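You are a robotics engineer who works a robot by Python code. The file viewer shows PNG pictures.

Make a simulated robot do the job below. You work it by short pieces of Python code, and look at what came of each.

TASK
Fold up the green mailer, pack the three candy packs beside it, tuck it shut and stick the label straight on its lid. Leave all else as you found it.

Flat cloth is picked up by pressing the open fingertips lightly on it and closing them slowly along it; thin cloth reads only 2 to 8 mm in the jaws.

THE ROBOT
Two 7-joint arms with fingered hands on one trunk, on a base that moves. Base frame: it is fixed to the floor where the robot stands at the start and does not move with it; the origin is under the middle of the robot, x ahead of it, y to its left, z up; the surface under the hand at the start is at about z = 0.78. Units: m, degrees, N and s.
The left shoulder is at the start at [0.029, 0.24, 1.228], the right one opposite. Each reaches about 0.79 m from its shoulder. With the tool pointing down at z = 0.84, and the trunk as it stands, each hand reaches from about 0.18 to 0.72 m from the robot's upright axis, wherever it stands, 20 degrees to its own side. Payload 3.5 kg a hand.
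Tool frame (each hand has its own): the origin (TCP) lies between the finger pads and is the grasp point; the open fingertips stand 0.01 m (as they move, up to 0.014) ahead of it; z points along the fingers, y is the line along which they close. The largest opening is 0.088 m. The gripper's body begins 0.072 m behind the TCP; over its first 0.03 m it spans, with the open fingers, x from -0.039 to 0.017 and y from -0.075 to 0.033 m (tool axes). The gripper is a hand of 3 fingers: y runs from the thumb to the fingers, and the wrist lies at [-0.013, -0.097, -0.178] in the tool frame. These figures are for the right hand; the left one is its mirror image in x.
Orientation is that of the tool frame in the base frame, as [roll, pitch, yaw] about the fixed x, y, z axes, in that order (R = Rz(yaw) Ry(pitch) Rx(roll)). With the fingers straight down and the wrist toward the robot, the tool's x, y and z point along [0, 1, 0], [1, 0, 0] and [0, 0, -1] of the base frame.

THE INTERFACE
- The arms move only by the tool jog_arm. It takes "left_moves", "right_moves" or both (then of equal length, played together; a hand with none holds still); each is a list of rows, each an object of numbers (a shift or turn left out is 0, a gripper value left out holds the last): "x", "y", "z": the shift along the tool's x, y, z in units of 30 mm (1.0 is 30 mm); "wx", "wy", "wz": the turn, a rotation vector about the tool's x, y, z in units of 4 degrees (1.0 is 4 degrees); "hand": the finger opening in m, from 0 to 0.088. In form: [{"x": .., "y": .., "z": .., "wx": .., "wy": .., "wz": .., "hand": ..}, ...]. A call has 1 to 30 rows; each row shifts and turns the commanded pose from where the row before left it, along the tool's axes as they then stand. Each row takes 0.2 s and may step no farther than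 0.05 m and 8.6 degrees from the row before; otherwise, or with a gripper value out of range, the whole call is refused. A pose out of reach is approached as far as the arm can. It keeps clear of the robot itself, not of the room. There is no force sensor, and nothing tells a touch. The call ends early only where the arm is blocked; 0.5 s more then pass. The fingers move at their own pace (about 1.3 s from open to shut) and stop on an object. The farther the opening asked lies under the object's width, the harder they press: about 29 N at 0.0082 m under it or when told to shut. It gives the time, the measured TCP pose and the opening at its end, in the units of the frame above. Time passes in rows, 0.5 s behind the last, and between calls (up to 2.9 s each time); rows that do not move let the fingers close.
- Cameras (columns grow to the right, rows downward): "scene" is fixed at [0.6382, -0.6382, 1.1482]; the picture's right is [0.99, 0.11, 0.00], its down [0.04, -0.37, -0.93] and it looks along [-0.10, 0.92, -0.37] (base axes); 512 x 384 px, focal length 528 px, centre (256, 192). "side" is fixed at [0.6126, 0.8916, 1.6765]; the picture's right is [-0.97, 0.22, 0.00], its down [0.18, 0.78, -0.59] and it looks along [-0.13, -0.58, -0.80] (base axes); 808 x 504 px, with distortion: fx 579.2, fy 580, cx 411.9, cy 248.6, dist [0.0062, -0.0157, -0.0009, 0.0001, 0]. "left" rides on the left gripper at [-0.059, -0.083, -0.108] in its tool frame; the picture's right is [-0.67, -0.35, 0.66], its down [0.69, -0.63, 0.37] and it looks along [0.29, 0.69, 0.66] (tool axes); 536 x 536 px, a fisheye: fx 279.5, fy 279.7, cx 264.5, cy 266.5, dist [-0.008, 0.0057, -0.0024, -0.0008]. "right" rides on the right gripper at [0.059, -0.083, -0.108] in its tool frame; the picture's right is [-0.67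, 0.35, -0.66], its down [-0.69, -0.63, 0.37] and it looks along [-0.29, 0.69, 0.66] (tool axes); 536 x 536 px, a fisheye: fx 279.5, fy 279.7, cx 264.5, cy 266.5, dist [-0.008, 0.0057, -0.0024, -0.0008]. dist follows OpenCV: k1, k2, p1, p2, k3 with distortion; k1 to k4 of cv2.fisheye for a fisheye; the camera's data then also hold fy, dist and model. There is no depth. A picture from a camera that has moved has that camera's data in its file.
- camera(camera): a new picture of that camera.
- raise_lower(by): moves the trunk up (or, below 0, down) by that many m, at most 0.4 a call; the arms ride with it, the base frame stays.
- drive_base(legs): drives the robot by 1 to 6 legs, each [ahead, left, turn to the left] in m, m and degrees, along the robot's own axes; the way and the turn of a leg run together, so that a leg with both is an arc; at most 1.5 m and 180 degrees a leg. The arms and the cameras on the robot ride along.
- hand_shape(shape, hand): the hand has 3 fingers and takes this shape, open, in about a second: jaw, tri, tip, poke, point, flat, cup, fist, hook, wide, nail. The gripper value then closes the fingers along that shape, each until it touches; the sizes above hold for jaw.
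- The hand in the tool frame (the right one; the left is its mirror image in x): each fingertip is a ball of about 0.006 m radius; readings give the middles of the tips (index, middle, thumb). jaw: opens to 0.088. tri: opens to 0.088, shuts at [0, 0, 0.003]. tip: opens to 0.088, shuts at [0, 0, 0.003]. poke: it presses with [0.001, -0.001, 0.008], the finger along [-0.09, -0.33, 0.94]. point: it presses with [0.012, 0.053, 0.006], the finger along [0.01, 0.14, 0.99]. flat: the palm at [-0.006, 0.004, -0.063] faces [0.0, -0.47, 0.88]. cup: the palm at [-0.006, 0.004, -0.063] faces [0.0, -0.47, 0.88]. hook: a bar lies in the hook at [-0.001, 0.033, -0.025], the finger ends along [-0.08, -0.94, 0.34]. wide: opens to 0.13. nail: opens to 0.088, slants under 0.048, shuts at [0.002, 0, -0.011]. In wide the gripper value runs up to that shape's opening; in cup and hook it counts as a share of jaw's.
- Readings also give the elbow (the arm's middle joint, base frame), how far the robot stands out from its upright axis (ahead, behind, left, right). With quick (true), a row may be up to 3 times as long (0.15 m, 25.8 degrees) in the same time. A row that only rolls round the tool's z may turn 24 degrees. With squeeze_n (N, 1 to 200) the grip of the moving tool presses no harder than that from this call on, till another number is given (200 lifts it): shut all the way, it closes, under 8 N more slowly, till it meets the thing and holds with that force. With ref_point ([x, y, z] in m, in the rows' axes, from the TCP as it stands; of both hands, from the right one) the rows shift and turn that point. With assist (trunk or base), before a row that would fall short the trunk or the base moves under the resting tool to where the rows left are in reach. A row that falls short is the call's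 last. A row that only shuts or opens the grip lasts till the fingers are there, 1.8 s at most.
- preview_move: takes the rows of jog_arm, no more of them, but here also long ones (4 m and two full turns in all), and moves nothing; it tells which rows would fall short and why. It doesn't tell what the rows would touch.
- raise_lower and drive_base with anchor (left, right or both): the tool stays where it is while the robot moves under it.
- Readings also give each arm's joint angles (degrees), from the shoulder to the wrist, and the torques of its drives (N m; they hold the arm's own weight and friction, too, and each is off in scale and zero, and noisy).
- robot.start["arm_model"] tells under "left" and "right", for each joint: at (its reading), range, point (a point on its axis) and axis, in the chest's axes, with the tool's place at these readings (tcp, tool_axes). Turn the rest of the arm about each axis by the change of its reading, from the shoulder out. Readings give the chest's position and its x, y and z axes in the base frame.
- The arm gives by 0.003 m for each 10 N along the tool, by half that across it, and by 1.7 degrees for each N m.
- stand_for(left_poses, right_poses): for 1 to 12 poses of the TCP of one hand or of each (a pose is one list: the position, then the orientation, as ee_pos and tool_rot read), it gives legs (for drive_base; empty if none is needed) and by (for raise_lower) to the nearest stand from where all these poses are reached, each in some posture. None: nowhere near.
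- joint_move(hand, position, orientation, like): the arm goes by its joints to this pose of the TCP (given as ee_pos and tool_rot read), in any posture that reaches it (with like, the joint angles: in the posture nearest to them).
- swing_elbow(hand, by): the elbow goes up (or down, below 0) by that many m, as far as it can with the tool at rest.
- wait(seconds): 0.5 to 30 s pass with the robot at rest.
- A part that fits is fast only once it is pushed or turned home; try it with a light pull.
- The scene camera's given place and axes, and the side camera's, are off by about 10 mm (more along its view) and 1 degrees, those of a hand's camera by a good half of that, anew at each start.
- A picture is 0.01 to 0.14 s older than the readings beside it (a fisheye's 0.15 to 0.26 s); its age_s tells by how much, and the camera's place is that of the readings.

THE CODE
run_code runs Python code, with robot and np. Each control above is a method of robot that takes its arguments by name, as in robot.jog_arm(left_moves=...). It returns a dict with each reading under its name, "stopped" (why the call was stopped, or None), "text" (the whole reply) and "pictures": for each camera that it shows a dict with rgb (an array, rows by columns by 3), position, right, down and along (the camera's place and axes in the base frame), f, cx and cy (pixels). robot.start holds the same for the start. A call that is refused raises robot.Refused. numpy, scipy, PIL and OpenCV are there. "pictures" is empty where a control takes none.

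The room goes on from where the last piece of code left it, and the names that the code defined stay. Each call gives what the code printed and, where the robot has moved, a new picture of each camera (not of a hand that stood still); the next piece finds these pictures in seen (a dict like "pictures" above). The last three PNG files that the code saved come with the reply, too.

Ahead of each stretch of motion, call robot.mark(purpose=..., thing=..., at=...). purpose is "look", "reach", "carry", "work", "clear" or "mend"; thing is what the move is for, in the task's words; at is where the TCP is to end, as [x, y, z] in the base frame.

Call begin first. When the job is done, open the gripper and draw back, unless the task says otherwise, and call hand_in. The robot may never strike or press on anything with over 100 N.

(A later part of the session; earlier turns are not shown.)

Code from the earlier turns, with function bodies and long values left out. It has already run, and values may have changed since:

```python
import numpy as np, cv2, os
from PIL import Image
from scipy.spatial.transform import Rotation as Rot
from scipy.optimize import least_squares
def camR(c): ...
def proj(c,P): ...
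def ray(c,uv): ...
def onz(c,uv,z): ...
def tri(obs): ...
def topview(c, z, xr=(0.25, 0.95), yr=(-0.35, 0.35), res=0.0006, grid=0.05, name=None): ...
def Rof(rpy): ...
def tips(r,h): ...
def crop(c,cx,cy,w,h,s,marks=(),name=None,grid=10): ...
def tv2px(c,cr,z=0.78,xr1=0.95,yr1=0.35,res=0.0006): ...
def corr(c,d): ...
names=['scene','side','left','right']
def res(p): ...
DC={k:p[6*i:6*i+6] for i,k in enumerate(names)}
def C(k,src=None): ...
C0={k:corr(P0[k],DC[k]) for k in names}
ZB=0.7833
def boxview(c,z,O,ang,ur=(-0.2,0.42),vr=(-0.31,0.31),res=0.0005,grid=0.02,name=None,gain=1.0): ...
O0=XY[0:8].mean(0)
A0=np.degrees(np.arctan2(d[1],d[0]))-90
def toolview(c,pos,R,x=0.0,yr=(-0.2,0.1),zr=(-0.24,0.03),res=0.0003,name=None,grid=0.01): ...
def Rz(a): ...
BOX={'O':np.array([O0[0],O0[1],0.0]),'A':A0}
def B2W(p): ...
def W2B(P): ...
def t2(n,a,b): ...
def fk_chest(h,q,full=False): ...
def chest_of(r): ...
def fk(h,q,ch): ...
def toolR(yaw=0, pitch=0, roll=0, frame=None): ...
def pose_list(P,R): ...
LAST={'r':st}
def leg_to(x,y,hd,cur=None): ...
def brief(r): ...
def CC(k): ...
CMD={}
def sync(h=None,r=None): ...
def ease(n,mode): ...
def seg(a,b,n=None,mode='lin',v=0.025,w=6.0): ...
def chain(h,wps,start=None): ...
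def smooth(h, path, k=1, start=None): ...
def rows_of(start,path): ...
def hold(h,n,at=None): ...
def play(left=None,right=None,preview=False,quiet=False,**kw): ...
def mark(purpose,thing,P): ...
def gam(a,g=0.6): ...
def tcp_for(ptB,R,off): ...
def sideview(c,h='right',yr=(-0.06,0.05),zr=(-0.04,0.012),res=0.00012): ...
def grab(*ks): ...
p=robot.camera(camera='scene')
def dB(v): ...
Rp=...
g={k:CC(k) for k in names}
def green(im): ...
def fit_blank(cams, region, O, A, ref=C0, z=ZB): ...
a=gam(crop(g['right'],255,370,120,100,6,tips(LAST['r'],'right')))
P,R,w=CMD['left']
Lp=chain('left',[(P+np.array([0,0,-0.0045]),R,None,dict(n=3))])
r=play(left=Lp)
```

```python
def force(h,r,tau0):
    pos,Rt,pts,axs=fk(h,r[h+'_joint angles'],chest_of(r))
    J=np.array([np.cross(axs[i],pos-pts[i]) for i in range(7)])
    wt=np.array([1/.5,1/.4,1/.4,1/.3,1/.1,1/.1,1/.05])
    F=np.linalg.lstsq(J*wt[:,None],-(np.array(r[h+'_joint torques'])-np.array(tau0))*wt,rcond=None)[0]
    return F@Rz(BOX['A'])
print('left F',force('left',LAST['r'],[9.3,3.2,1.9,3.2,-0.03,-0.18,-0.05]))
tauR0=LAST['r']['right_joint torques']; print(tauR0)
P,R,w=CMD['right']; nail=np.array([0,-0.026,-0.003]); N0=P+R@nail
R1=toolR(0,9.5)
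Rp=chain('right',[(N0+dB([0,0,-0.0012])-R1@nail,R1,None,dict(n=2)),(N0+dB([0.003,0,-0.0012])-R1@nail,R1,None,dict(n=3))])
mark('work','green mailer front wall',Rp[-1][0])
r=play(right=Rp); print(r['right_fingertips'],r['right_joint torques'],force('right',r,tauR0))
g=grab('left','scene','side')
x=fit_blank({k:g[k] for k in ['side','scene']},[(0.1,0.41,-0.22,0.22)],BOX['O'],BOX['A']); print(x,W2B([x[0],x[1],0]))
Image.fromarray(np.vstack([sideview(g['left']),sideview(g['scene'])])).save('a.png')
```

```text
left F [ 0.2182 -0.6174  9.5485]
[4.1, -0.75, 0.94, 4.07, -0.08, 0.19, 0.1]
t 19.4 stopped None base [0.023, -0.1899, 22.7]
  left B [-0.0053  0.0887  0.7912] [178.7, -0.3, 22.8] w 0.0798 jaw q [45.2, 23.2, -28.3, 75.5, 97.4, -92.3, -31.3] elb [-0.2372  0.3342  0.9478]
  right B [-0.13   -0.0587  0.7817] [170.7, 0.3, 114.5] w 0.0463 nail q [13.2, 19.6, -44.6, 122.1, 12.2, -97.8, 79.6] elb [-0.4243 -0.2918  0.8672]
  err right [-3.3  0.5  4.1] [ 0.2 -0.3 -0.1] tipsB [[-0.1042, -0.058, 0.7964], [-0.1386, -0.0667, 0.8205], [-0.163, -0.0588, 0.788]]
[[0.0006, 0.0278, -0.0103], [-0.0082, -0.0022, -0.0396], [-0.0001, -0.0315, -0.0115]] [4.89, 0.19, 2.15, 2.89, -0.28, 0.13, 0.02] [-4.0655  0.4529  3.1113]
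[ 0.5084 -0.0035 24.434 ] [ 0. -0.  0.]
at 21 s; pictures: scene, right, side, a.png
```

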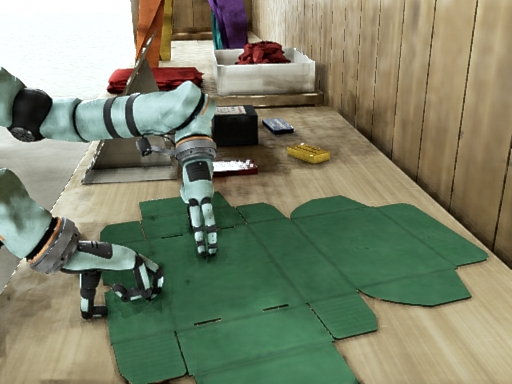

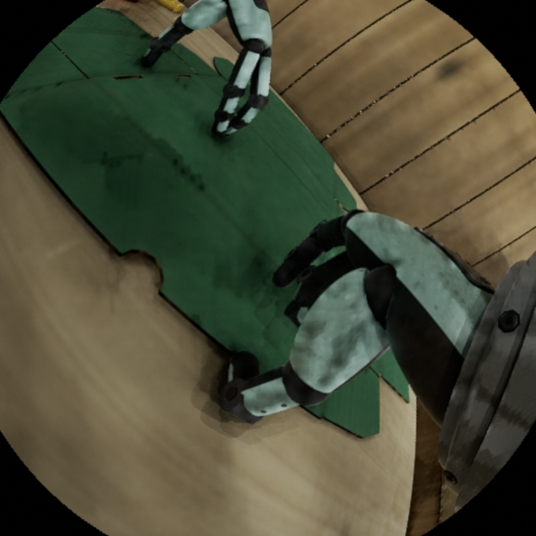

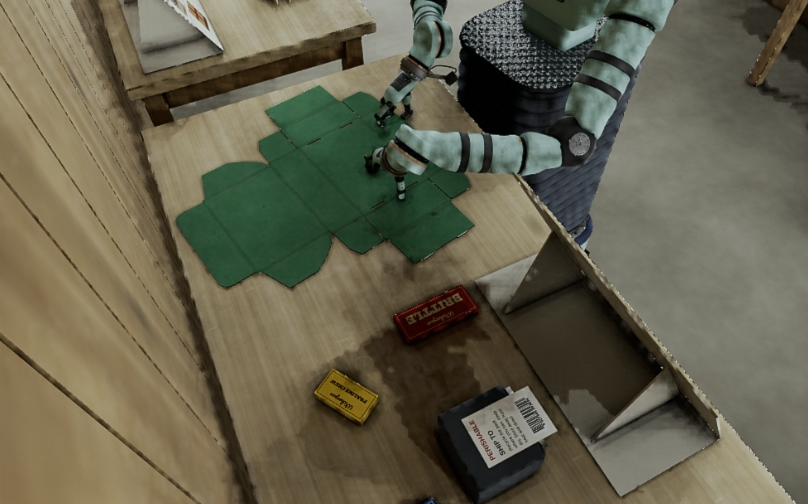

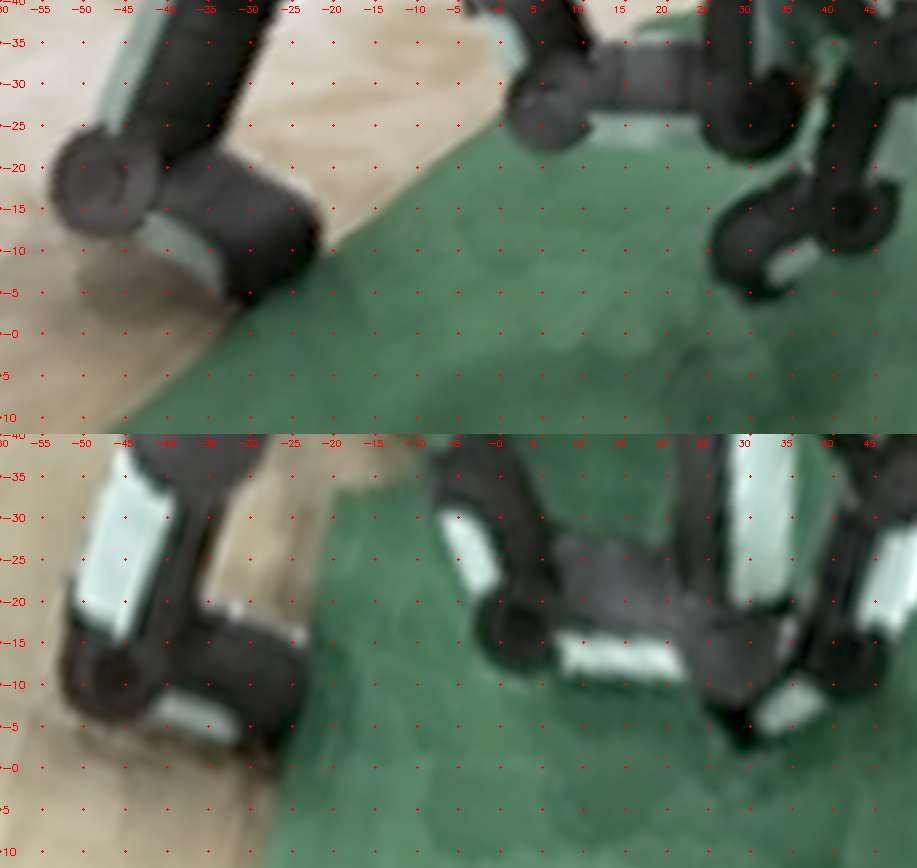

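```python
P,R,w=CMD['right']
Rp=[]
for th in (2,4,7,10,14,18):
    t=np.radians(th); Rp.append([P+dB([0.0745*(1-np.cos(t))+0.001*min(1,th/7),0,0.0745*np.sin(t)+0.001]),R,w])
mark('work','green mailer front wall',Rp[-1][0])
r=play(right=Rp); print(r['right_fingertips'],r['right_joint torques'],force('right',r,tauR0))
g=grab('left','scene')
Image.fromarray(np.vstack([sideview(g['left'],zr=(-0.04,0.03)),sideview(g['scene'],zr=(-0.04,0.03))])).save('a.png')
```

```text
t 23.4 stopped None base [0.0231, -0.1898, 22.7]
  left B [-0.0054  0.0879  0.7903] [179.0, 0.0, 22.9] w 0.079 jaw q [45.3, 23.3, -28.5, 75.8, 97.1, -92.4, -30.7] elb [-0.2372  0.3342  0.9478]
  right B [-0.1229 -0.0606  0.8033] [170.6, 0.2, 114.5] w 0.0453 nail q [13.8, 17.7, -42.1, 124.8, 15.0, -102.2, 77.8] elb [-0.4202 -0.281   0.863 ]
  err right [-0.8 -1.4  1.7] [ 0.1 -0.2 -0.1] tipsB [[-0.0971, -0.0599, 0.818], [-0.1315, -0.0687, 0.842], [-0.1534, -0.0613, 0.8099]]
[[0.0006, 0.0278, -0.0103], [-0.0082, -0.0022, -0.0396], [-0.0007, -0.029, -0.0115]] [5.59, -0.93, 1.63, 4.93, -0.29, 0.12, 0.05] [ 0.3626  0.7118 -2.8449]
at 25 s; pictures: scene, right, side, a.png
```

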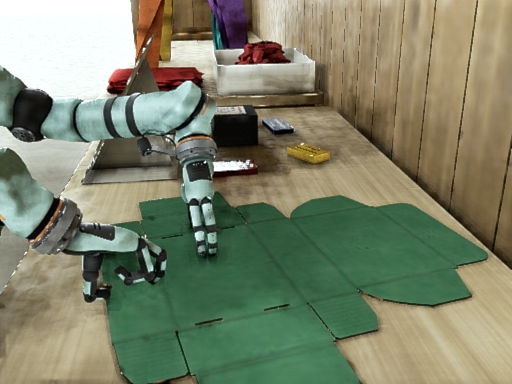

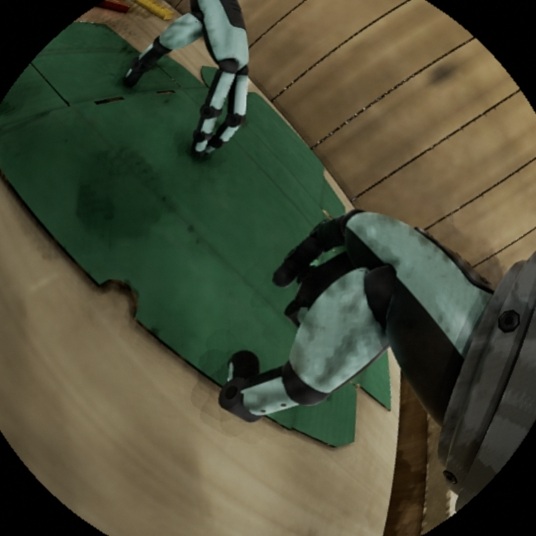

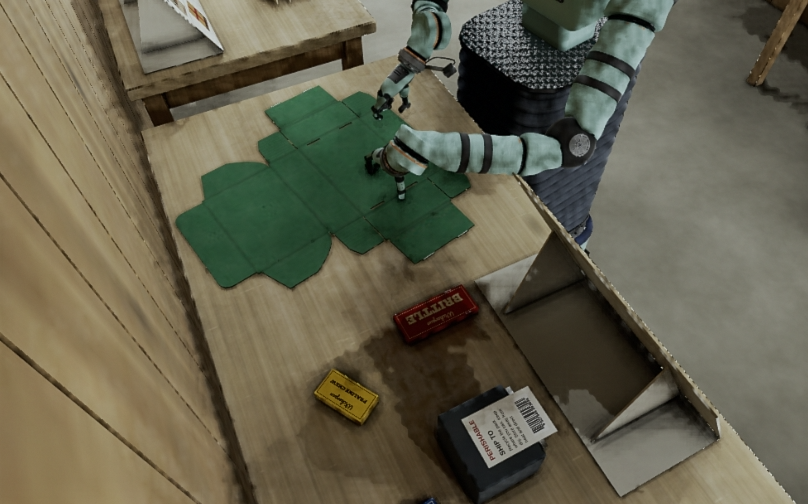

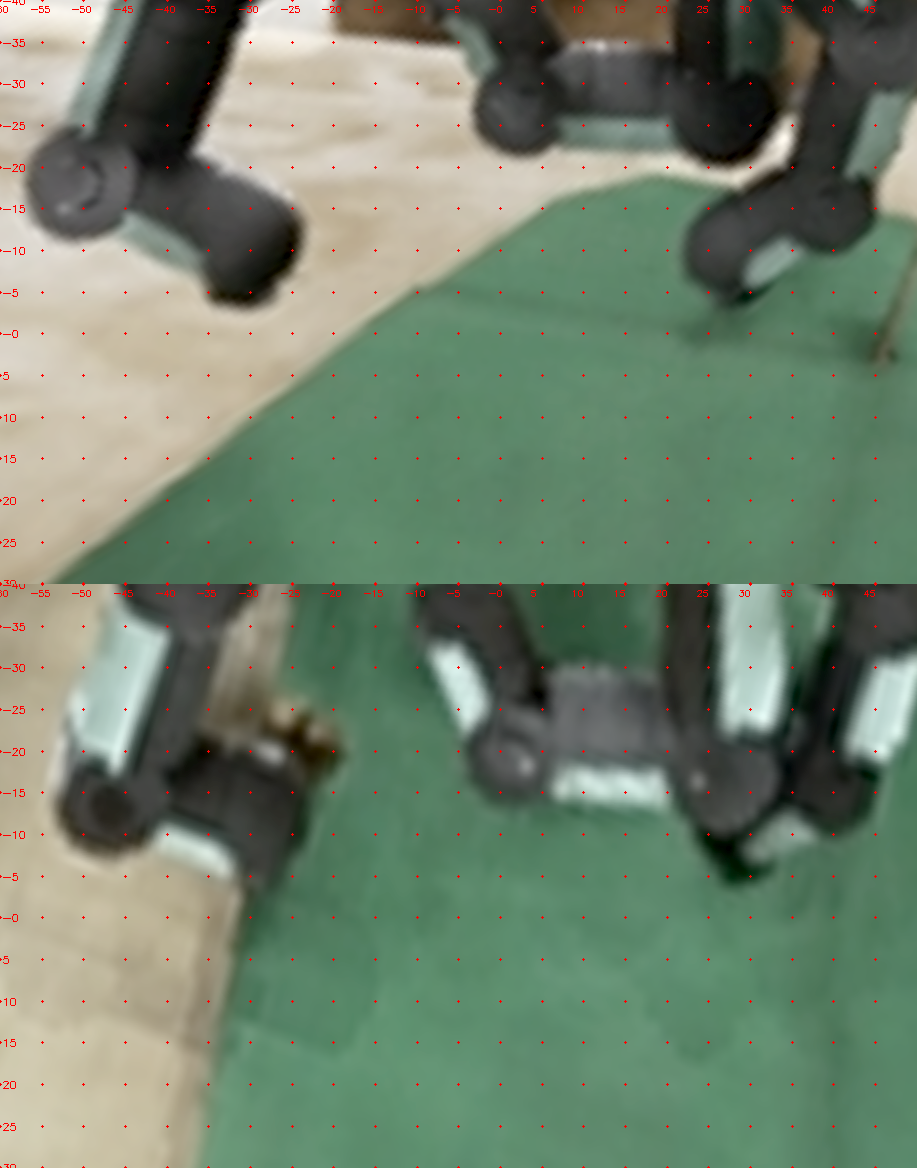

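```python
ZM=0.7818
ANG=dict(F=0,FL=0,FR=0,K=0,KL=0,KR=0,L=0,WL=0,WR=0,T=0,SL=0,SL1=0,SL2=0,SR=0,SR1=0,SR2=0)
def hinge(T,p,axis,a):
    Rr=Rot.from_rotvec(np.array(axis,float)*np.radians(a)).as_matrix(); p=np.array([p[0],p[1],0])/1000.
    M=np.eye(4); M[:3,:3]=Rr; M[:3,3]=p-Rr@p; return T@M
def frames(A):
    I=np.eye(4); I[2,3]=ZM; T={'B':I}
    T['F']=hinge(I,(-81,0),(0,1,0),A['F']); T['K']=hinge(I,(81,0),(0,-1,0),A['K'])
    T['L']=hinge(T['K'],(157,0),(0,-1,0),A['L']); T['T']=hinge(T['L'],(315,0),(0,-1,0),A['T'])
    for s,n in ((1,'L'),(-1,'R')):
        T['F'+n]=hinge(T['F'],(0,s*122),(s,0,0),A['F'+n]); T['K'+n]=hinge(T['K'],(0,s*122),(s,0,0),A['K'+n])
        T['W'+n]=hinge(T['L'],(0,s*113),(s,0,0),A['W'+n]); T['S'+n]=hinge(I,(0,s*125),(s,0,0),A['S'+n])
        T['S'+n+'1']=hinge(T['S'+n],(0,s*199),(s,0,0),A['S'+n+'1']); T['S'+n+'2']=hinge(T['S'+n+'1'],(0,s*206),(s,0,0),A['S'+n+'2'])
    return T
POLY={'B':[(-81,-125),(81,-125),(81,125),(-81,125)],'F':[(-81,-122),(-155.5,-122),(-155.5,-10),(-146,-4),(-146,4),(-155.5,10),(-155.5,122),(-81,122)],'K':[(81,-122),(157,-122),(157,122),(81,122)],
'L':[(157,-113),(315,-113),(315,113),(157,113)],'T':[(315,-109),(368,-109),(380,-104),(385,-92),(385,92),(380,104),(368,109),(315,109)]}
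for s,n in ((1,'L'),(-1,'R')):
    POLY['F'+n]=[(-84,s*122),(-84,s*199),(-137,s*199),(-150,s*175),(-153,s*122)]
    POLY['K'+n]=[(84,s*122),(84,s*199),(138,s*199),(151,s*175),(155,s*122)]
    POLY['W'+n]=[(159,s*113),(162,s*125),(180,s*149),(203,s*166),(228,s*180),(286,s*180),(309,s*113)]
    POLY['S'+n]=[(-82,s*125),(-82,s*199),(82,s*199),(82,s*125)]
    POLY['S'+n+'1']=[(-78,s*199),(-78,s*206),(79,s*206),(79,s*199)]
    POLY['S'+n+'2']=[(-78,s*206),(-75,s*279),(76,s*279),(79,s*206)]
def ptW(A,panel,uv,dz=0,T=None):
    T=T or frames(A); uv=np.atleast_2d(np.array(uv,float))/1000
    p=np.c_[uv,np.full(len(uv),dz/1000),np.ones(len(uv))]@T[panel].T
    return B2W(p[:,:3]).squeeze()
def overlay(c,A=None,box=None,s=2,name=None,panels=None,g_=0.75,marks=()):
    A=A or ANG; H,W=c['rgb'].shape[:2]; x0,y0,x1,y1=box or (0,0,W,H)
    im=gam(crop(c,(x0+x1)/2,(y0+y1)/2,x1-x0,y1-y0,s,marks,grid=20 if s<5 else 10),g_); T=frames(A)
    for k,pl in POLY.items():
        if panels is not None and k not in panels: continue
        pl=np.array(pl+[pl[0]],float); d=np.vstack([np.linspace(pl[i],pl[i+1],max(2,int(np.linalg.norm(pl[i+1]-pl[i])/4))) for i in range(len(pl)-1)])
        uv=(proj(c,ptW(A,k,d,T=T))-[x0,y0])*s+(s-1)/2
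        for q in uv:
            if np.all(np.abs(q)<5000): cv2.circle(im,(int(round(q[0])),int(round(q[1]))),1,(255,60,255),-1)
    if name: Image.fromarray(im).save(name)
    return im
g={k:CC(k) for k in ['right','scene','side']}; 
a=overlay(g['right'],box=(0,160,400,460),s=2.5,panels=['F','FR','SR'])
b=overlay(g['scene'],box=(80,284,280,384),s=5,panels=['F','FR','SR'])
Image.fromarray(np.vstack([a,b])).save('a.png')
```

```text
at 25 s; pictures: a.png
```

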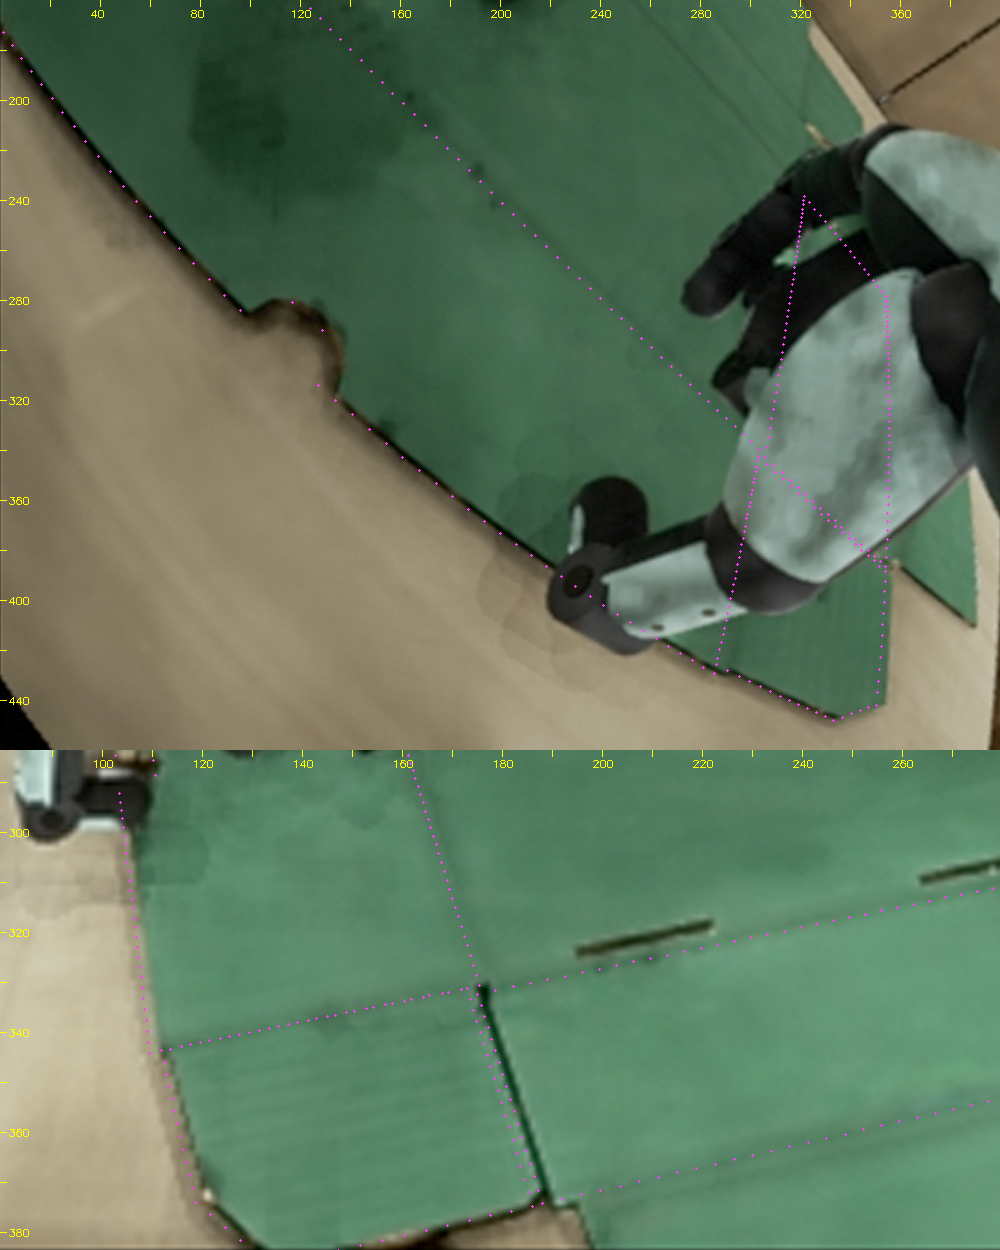

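```python
x=fit_blank({k:g[k] for k in ['side','scene']},[(0.1,0.41,-0.22,0.22)],BOX['O'],BOX['A']); print(x,W2B([x[0],x[1],0]))
BOX['O']=np.array([x[0],x[1],0]); BOX['A']=x[2]
CMD['right'][0]=CMD['right'][0]+dB([-0.0012,-0.0003,0.0018])
CMD['left'][0]=CMD['left'][0]+np.array([0,0,0.0028])
TH=np.array([-0.0005,-0.0499,0.0008])
R=toolR(0,6)
Rp=smooth('right',chain('right',[(tcp_for([-0.178,-0.04,0.806],R,TH),R,0.088,dict(n=5)),(tcp_for([-0.170,-0.028,0.792],R,TH),R,0.088,dict(n=3)),(tcp_for([-0.167,-0.028,0.7862],R,TH),R,0.088,dict(n=2))]))
Rp+=chain('right',[(tcp_for([-0.1545,-0.028,0.7862],R,TH),R,0.088,dict(n=4))],start=Rp[-1])
P,Rl,w=CMD['left']; Lp=chain('left',[(P+np.array([0,0,-0.003]),Rl,None,dict(n=4))])
mark('mend','green mailer front wall',Rp[-1][0])
r=play(Lp,Rp); print(r['right_fingertips'],force('right',r,[5.0,-0.6,1.5,4.3,-0.2,0.15,0.05]),force('left',r,[9.3,3.2,1.9,3.2,-0.03,-0.18,-0.05]))
g=grab('left','scene','side')
x=fit_blank({k:g[k] for k in ['side','scene']},[(0.1,0.41,-0.22,0.22)],BOX['O'],BOX['A']); print(x,W2B([x[0],x[1],0]))
Image.fromarray(np.vstack([sideview(g['left'],yr=(-0.08,0.0),zr=(-0.025,0.02)),sideview(g['scene'],yr=(-0.08,0.0),zr=(-0.025,0.02))])).save('a.png')
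```

```text
[ 0.5097 -0.003  24.8582] [ 0.0014 -0.0001  0.    ]
t 28.8 stopped None base [0.023, -0.1898, 22.7]
  left B [-0.005   0.0866  0.7907] [178.7, -0.3, 22.9] w 0.0794 jaw q [45.4, 23.0, -28.4, 75.1, 97.1, -92.1, -31.4] elb [-0.2323  0.3368  0.9495]
  right B [-0.1061 -0.0264  0.7921] [174.3, 0.0, 114.9] w 0.0855 nail q [19.2, 12.2, -42.0, 116.0, 18.5, -103.8, 78.3] elb [-0.3909 -0.2468  0.8675]
  err left [ 1.2 -1.2  6.9] [-0.3  0.3 -0.3] tipsB [[-0.0124, 0.0377, 0.7897], [0.0024, 0.0378, 0.7883], [-0.003, 0.1348, 0.7878]]
  err right [-1.1  1.1 -0.1] [ 0.3  0.  -0. ] tipsB [[-0.0578, -0.0265, 0.7948], [-0.1122, -0.0346, 0.8313], [-0.1594, -0.0269, 0.7869]]
[[-0.0001, 0.0483, 0.0021], [-0.0082, -0.0022, -0.0396], [-0.0004, -0.0536, -0.0001]] [-2.8953 -0.1417 -0.1695] [-0.7631  2.2063 16.8501]
[ 0.5098 -0.003  24.8527] [0. 0. 0.]
at 30 s; pictures: scene, right, side, a.png
```

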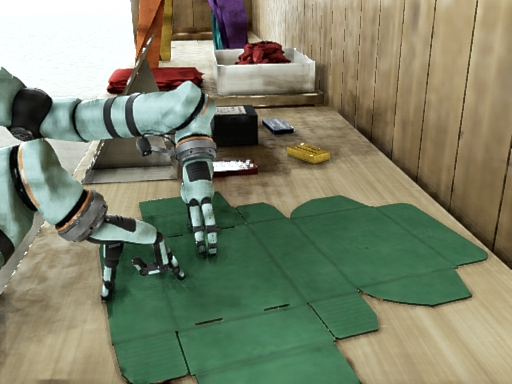

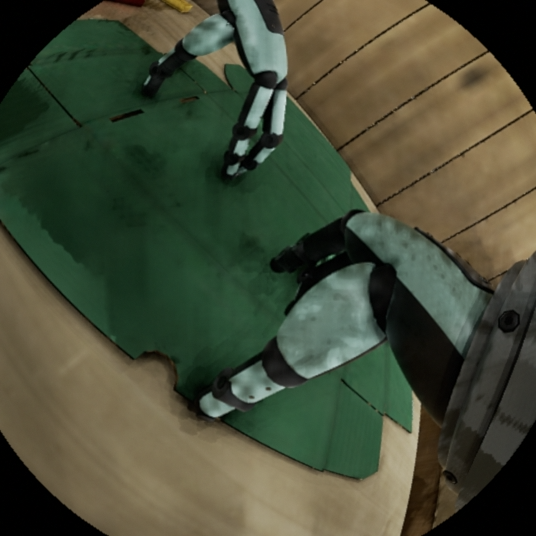

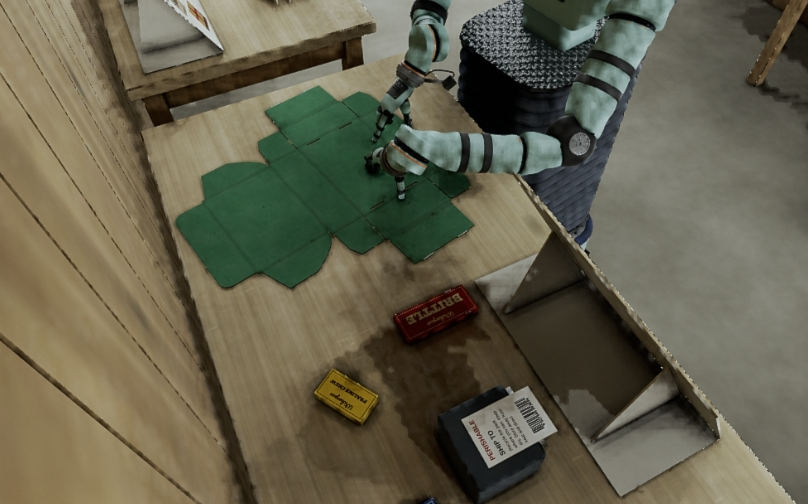

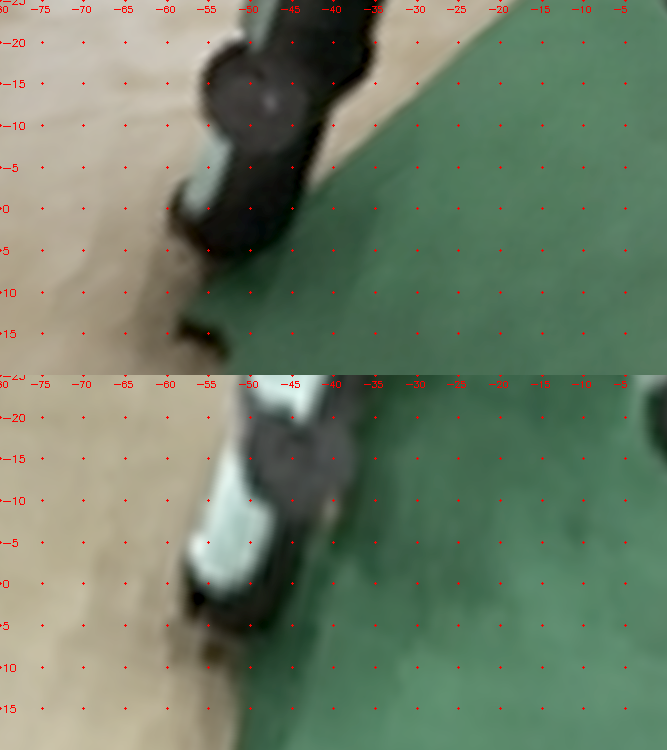

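```python
THL=np.array([-0.0004,-0.0536,-0.0001])
P,R,w=CMD['right']; Cb=P+R@THL
Rp=[]
for i,pt in enumerate([6,12,18,24,30,36,41]):
    Ri=toolR(0,pt); Rp.append([Cb+dB([0.0025,0,-0.0008])-Ri@THL,Ri,w])
mark('work','green mailer front wall',Rp[-1][0])
r=play(right=Rp); print(r['right_fingertips'],force('right',r,[5.0,-0.6,1.5,4.3,-0.2,0.15,0.05]))
g=grab('left','scene','side','right')
x=fit_blank({k:g[k] for k in ['side','scene']},[(0.1,0.41,-0.22,0.22)],BOX['O'],BOX['A']); print(x,W2B([x[0],x[1],0]))
a=overlay(g['right'],box=(60,280,460,536),s=2.5,panels=['F','FR','SR'])
b=overlay(g['scene'],box=(80,264,280,384),s=5,panels=['F','FR','SR'])
Image.fromarray(np.vstack([a,b])).save('a.png')
```

```text
t 33.0 stopped None base [0.0231, -0.1898, 22.7]
  left B [-0.0051  0.0871  0.7906] [178.8, -0.3, 22.9] w 0.0779 jaw q [45.4, 23.0, -28.4, 75.0, 97.1, -92.1, -31.5] elb [-0.2323  0.3368  0.9495]
  right B [-0.1171 -0.0279  0.8231] [139.4, -0.1, 115.1] w 0.0807 nail q [15.0, 23.7, -61.0, 118.4, -30.9, -83.7, 98.6] elb [-0.4254 -0.3008  0.8741]
  err right [-1.9 -0.4  2.1] [ 0.4  0.2 -0.1] tipsB [[-0.0791, -0.0279, 0.8529], [-0.1445, -0.0363, 0.8517], [-0.1513, -0.0284, 0.7909]]
[[-0.0001, 0.0483, 0.0021], [-0.0082, -0.0022, -0.0396], [-0.0004, -0.0469, 0.0022]] [0.5773 0.9845 3.9719]
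[ 0.5098 -0.0031 24.8537] [ 0. -0.  0.]
at 35 s; pictures: scene, right, side, a.png
```

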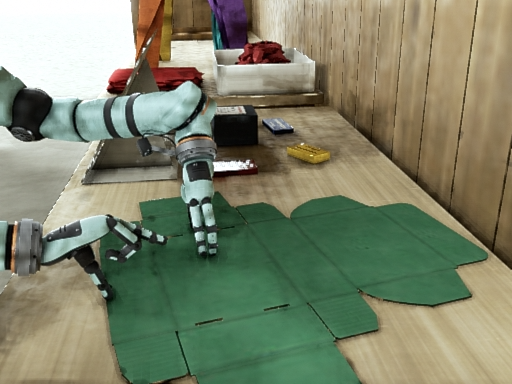

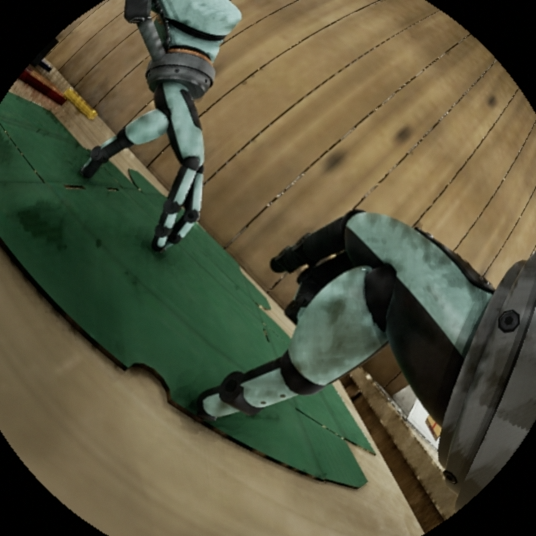

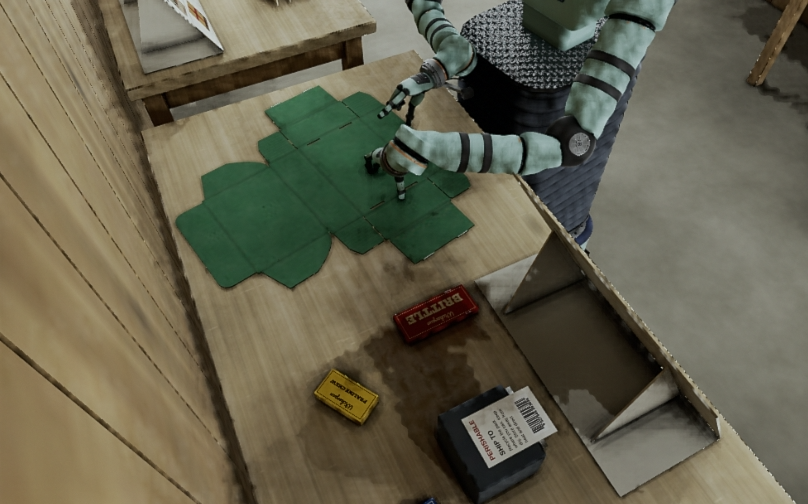

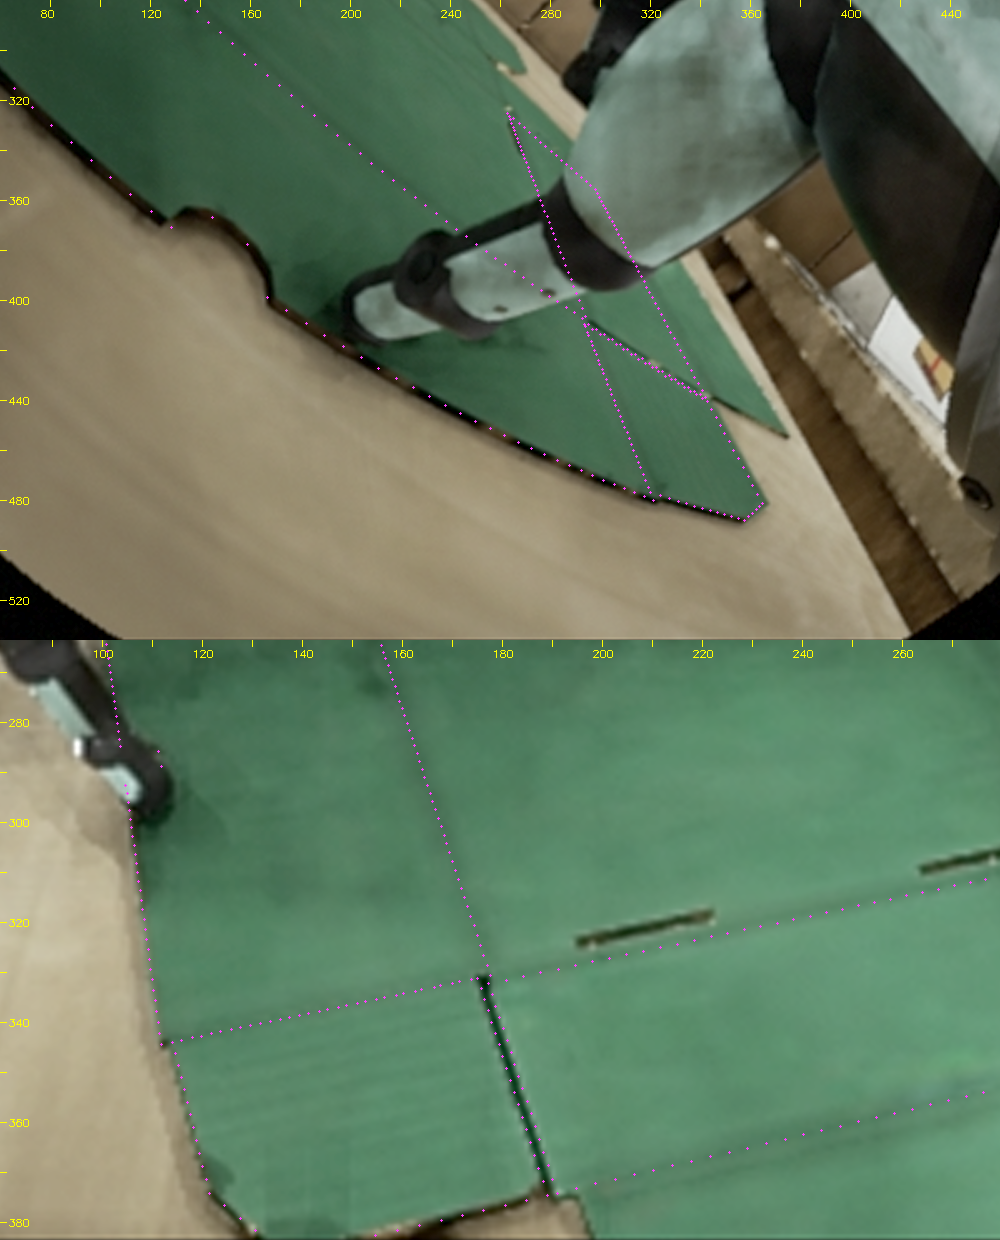

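```python
def R2W(p,base=None):
    b=base or LAST['r']['robot x, y, heading']; return np.array([b[0],b[1],0])+Rz(b[2])@np.array(p,float)
def W2R(P,base=None):
    b=base or LAST['r']['robot x, y, heading']; return (np.asarray(P,float)-np.array([b[0],b[1],0]))@Rz(b[2])
def pv(h,poses):
    path=[[np.array(P,float),R,CMD[h][2]] for P,R in poses]
    r=robot.preview_move(**{h+'_moves':rows_of(CMD[h],path)}); return r['text'].split('\n'+h+' fingertips')[0]
TOE=np.array([0,-0.029,-0.011]); hd=22.7
for yaw,pt in ((0,0),(35,0),(0,-12)):
  for xx in (0.23,0.26,0.29):
    R=toolR(yaw,pt,frame=hd); P=R2W([xx,-0.07,0.768])-R@TOE
    print(yaw,pt,xx,pv('right',[(P+[0,0,0.06],R),(P,R)])[:330])
```

```text
0 0 0.23 every row is in reach
0 0 0.26 every row is in reach
0 0 0.29 every row is in reach
35 0 0.23 every row is in reach
35 0 0.26 every row is in reach
35 0 0.29 every row is in reach
0 -12 0.23 every row is in reach
0 -12 0.26 every row is in reach
0 -12 0.29 every row is in reach
at 40 s; pictures: scene, side
```

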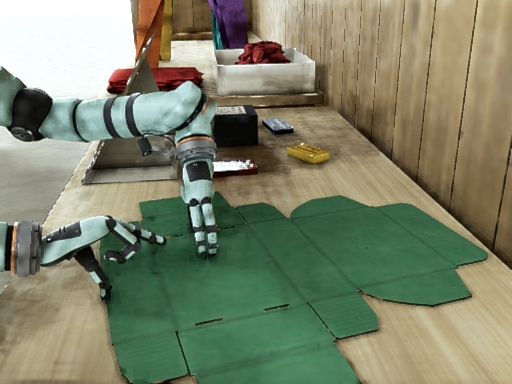

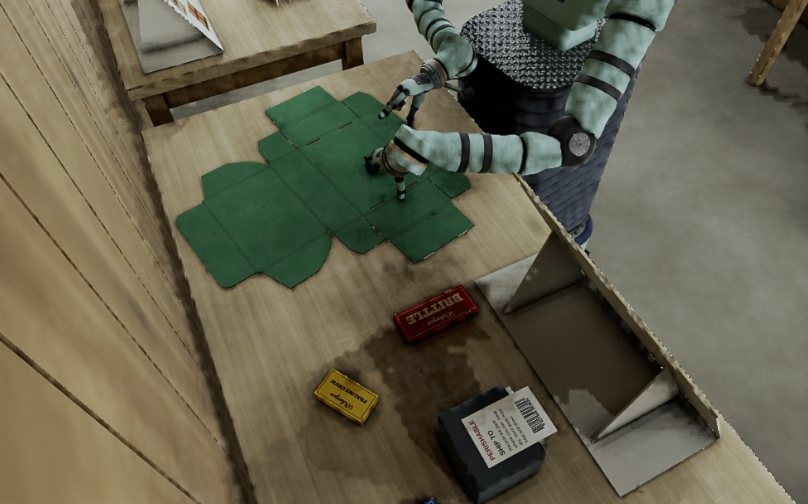

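```python
g={k:CC(k) for k in ['side','scene']}
b=LAST['r']['robot x, y, heading']
a=boxview(g['side'],0.86,b[:2],b[2],ur=(-0.25,0.45),vr=(-0.5,0.35),res=0.001,grid=0.05,gain=1.8)
c=gam(crop(g['side'],290,50,340,100,2.5,grid=20))
Image.fromarray(np.vstack([a[:,:850],c[:,:850]])).save('a.png')
def TD(P): return np.asarray(P,float)@Rz(13.0)
for z in (0.80,0.83,0.86,0.89,0.92): print(z,TD(onz(C0['side'],(374,22),z)),TD(onz(C0['right'],(343,504),z)))
for uv in [(413,50),(470,118),(505,160),(720,412),(800,500),(142,131),(255,503)]: print(TD(onz(C0['side'],uv,0.7803)))
```

```text
0.8 [ 0.2587 -0.561   0.8   ] [ 0.2582 -0.5807  0.8   ]
0.83 [ 0.2773 -0.5165  0.83  ] [ 0.2668 -0.5327  0.83  ]
0.86 [ 0.2958 -0.472   0.86  ] [ 0.2754 -0.4847  0.86  ]
0.89 [ 0.3144 -0.4275  0.89  ] [ 0.2839 -0.4367  0.89  ]
0.92 [ 0.3329 -0.383   0.92  ] [ 0.2925 -0.3887  0.92  ]
[ 0.21   -0.4294  0.7803]
[ 0.2117 -0.1364  0.7803]
[0.213  0.0155 0.7803]
[0.2118 0.6458 0.7803]
[0.2047 0.7977 0.7803]
[ 0.8945 -0.4366  0.7803]
[0.9097 0.4428 0.7803]
at 40 s; pictures: a.png
```

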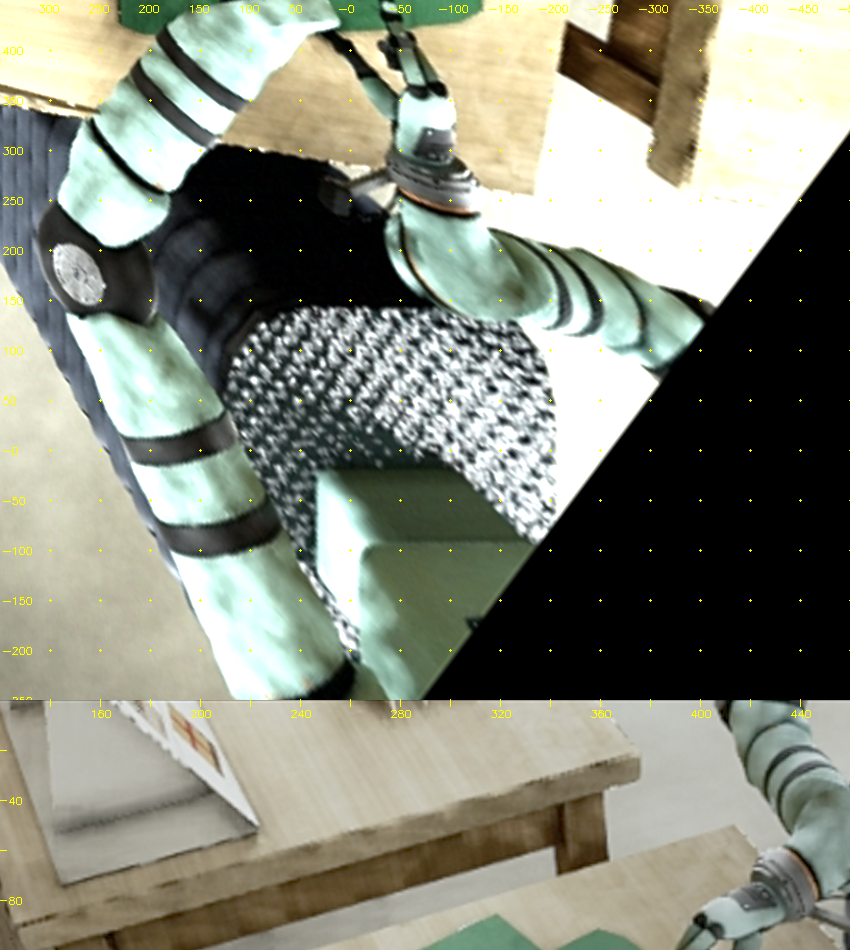

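```python
def T2W(p): return Rz(13.0)@np.array(p,float)
R=toolR(0,15)
Rp=chain('right',[(tcp_for([-0.155,-0.04,0.83],R,TOE),R,0.046,dict(n=6,mode='io'))])
P,Rl,w=CMD['left']; Lp=chain('left',[(P+np.array([0,0,0.0022]),Rl,None,dict(n=3))])
mark('clear','green mailer front wall',Rp[-1][0])
r=play(Lp,Rp,quiet=True); print(force('left',r,[9.3,3.2,1.9,3.2,-0.03,-0.18,-0.05]))
relL=W2R(r['left_ee_pos']); b0=r['robot x, y, heading']
tg=T2W([-0.105,-0.185,0]); leg=leg_to(tg[0],tg[1],13.0); print(leg)
mark('carry','green mailer',R2W(relL,[tg[0],tg[1],13.0]))
r=robot.drive_base(legs=[leg]); brief(r); print(force('left',r,[9.3,3.2,1.9,3.2,-0.03,-0.18,-0.05]))
b1=r['robot x, y, heading']
def ride(b0,b1,hs=('left','right')):
    for h in hs:
        CMD[h][0]=R2W(W2R(CMD[h][0],b0),b1); CMD[h][1]=Rz(b1[2]-b0[2])@CMD[h][1]
ride(b0,b1)
g=grab('scene','side')
Og=R2W(W2R(BOX['O'],b0),b1); Ag=BOX['A']+b1[2]-b0[2]
x=fit_blank({k:g[k] for k in ['side','scene']},[(0.1,0.41,-0.22,0.22)],Og,Ag); print(Og,Ag,x,TD([x[0],x[1],0]))
for h in CMD: print(h,np.array(r[h+'_ee_pos'])-CMD[h][0])
```

```text
[-0.886   2.5192 13.317 ]
[-0.08417517172504221, 0.012298770811724586, -9.7]
t 44.6 stopped None base [-0.0578, -0.2052, 12.7]
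  left B [-0.0876  0.0238  0.7899] [179.0, 0.0, 13.1] w 0.0778 jaw q [45.3, 23.2, -28.7, 75.7, 97.0, -92.3, -30.7] elb [-0.2693  0.3085  0.9502]
  right B [-0.2252 -0.0829  0.8265] [165.1, 0.1, 105.0] w 0.0453 nail q [14.7, 16.0, -45.5, 126.4, 8.7, -102.2, 79.2] elb [-0.5517 -0.2564  0.8651]
[-7.0435  1.8142 13.2431]
[ 0.4539 -0.1058  0.    ] 14.858226479842553 [ 0.5096 -0.0044 24.9699] [ 0.4956 -0.1189  0.    ]
left [-0.005   0.0042  0.0039]
right [-0.0038  0.0034 -0.0004]
at 46 s; pictures: scene, right, left, side
```

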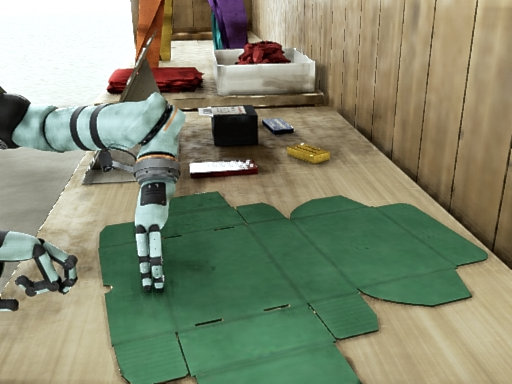

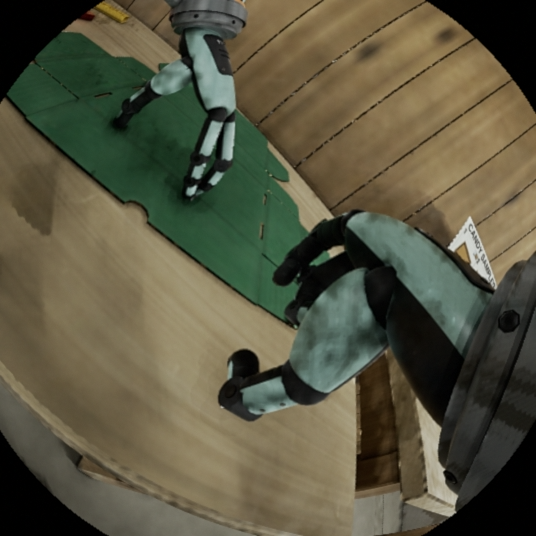

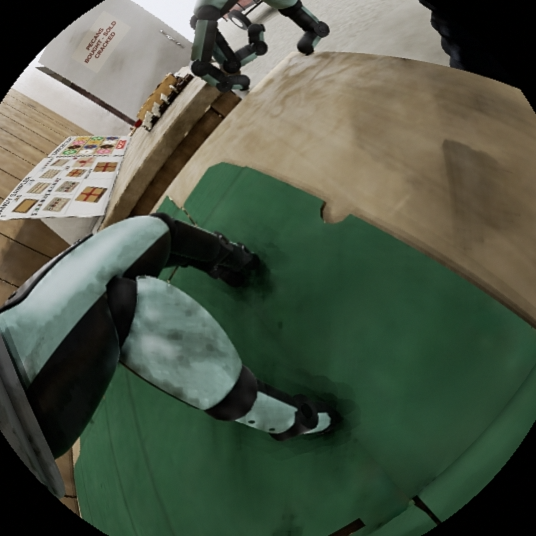

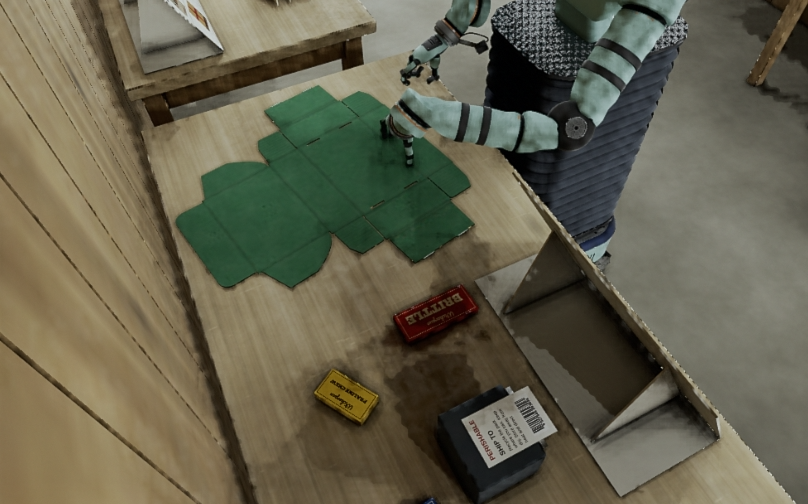

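```python
BOX['O']=np.array([x[0],x[1],0]); BOX['A']=x[2]
r=LAST['r']; sync()
CMD['left'][0]=CMD['left'][0]-np.array([0,0,0.0042]); CMD['left'][2]=0.088; CMD['right'][2]=0.046
IDXR=np.array([0.0,0.0485,0.002]); IDXL=np.array([-0.0057,0.0491,0.0021])
Rc=toolR(0,-4); 
Lp=smooth('left',chain('left',[(CMD['left'][0]+[0,0,0.022],CMD['left'][1],None,dict(n=2)),(tcp_for([0.095,0.212,0.812],Rc,IDXL),Rc,None,dict(n=14,mode='io')),(tcp_for([0.094,0.210,0.793],Rc,IDXL),Rc,None,dict(n=3))]))
Rp=smooth('right',chain('right',[(tcp_for([0.095,-0.212,0.812],Rc,IDXR),Rc,0.088,dict(n=16,mode='io')),(tcp_for([0.094,-0.210,0.793],Rc,IDXR),Rc,None,dict(n=3))]))
r=play(Lp,Rp,preview=True)
```

```text
19 rows; every row is in reach
left fingertips at the last pose, as now bent (base frame): [[0.506, 0.225, 0.799], [0.5, 0.239, 0.797], [0.415, 0.187, 0.807]]
right fingertips at the last pose, as now bent (base frame): [[0.667, -0.162, 0.808], [0.643, -0.183, 0.839], [0.615, -0.188, 0.812]]
at 46 s; pictures: scene, side
```

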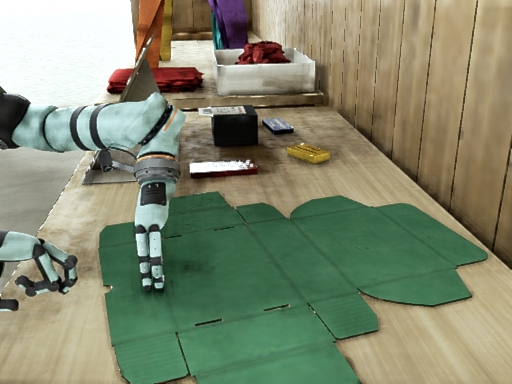

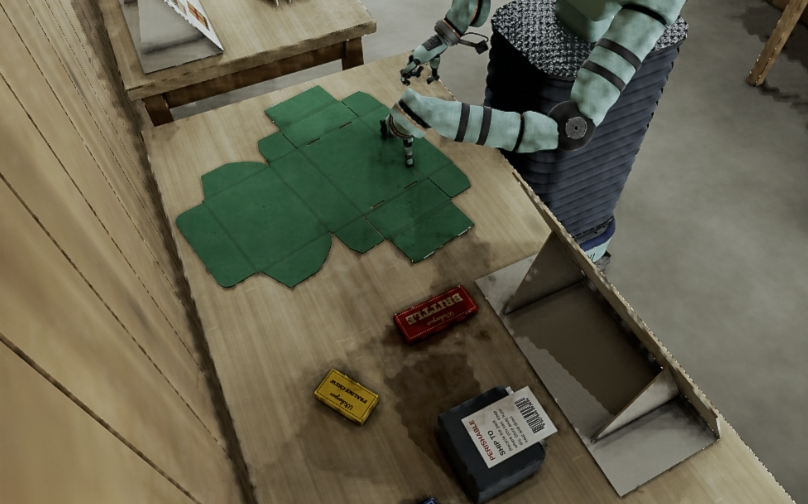

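```python
mark('mend','green mailer',Rp[-1][0])
r=play(Lp,Rp)
print(r['left_joint torques'],r['right_joint torques'])
```

```text
Traceback (most recent call last):
  File "code29", line 3, in <module>
    r=play(Lp,Rp)
  File "code13", line 56, in play
    assert np.hypot(np.hypot(row['x'],row['y']),row['z'])*0.03<0.0499 and np.linalg.norm([row['wx'],row['wy'],row['wz']])*4<8.55,(h,row)
           ^^^^^^^^^^^^^^^^^^^^^^^^^^^^^^^^^^^^^^^^^^^^^^^^^^^^^^^^^^^^^^^^^^^^^^^^^^^^^^^^^^^^^^^^^^^^^^^^^^^^^^^^^^^^^^^^^^^^^
AssertionError: ('left', {'x': 0.56449, 'y': -0.38869, 'z': -0.03557, 'wx': 0.07927, 'wy': -0.05861, 'wz': -2.23826})
at 46 s; pictures: none, as the robot has not moved
```

```python
Lp=smooth('left',chain('left',[(CMD['left'][0]+[0,0,0.022],CMD['left'][1],None,dict(n=2)),(tcp_for([0.095,0.212,0.812],Rc,IDXL),Rc,None,dict(n=14)),(tcp_for([0.094,0.210,0.792],Rc,IDXL),Rc,None,dict(n=3))]))
Rp=smooth('right',chain('right',[(tcp_for([0.095,-0.212,0.812],Rc,IDXR),Rc,0.088,dict(n=16,mode='io')),(tcp_for([0.094,-0.210,0.792],Rc,IDXR),Rc,None,dict(n=3))]))
mark('mend','green mailer',Rp[-1][0])
r=play(Lp,Rp)
print(r['left_joint torques'],r['right_joint torques'])
```

```text
t 51.0 stopped None base [-0.0577, -0.2051, 12.7]
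  left B [0.0456 0.2136 0.8029] [-176.1, 0.2, 115.1] w 0.0821 jaw q [37.8, 31.3, -15.4, 82.7, 46.5, -90.0, 60.0] elb [-0.2906  0.368   0.9461]
  right B [ 0.0459 -0.2094  0.7985] [-176.2, -0.1, 114.9] w 0.0834 nail q [64.2, 15.3, -27.4, 40.7, 49.3, -65.0, 29.1] elb [-0.327  -0.251   1.0172]
  err left [ 0.4 -2.1  5.4] [-0.1 -0.2 -0.1] tipsB [[0.0945, 0.208, 0.7975], [0.0958, 0.2224, 0.796], [-0.0044, 0.2137, 0.8052]]
  err right [0.1 0.6 1.1] [-0.2  0.1  0.1] tipsB [[0.0948, -0.2092, 0.7935], [0.0459, -0.2173, 0.8384], [-0.0045, -0.2093, 0.8013]]
[11.52, 5.75, 3.59, 3.91, -0.12, 0.24, -0.09] [16.27, 3.21, 2.46, 4.37, 0.02, 0.39, -0.02]
at 51 s; pictures: scene, right, left, side
```

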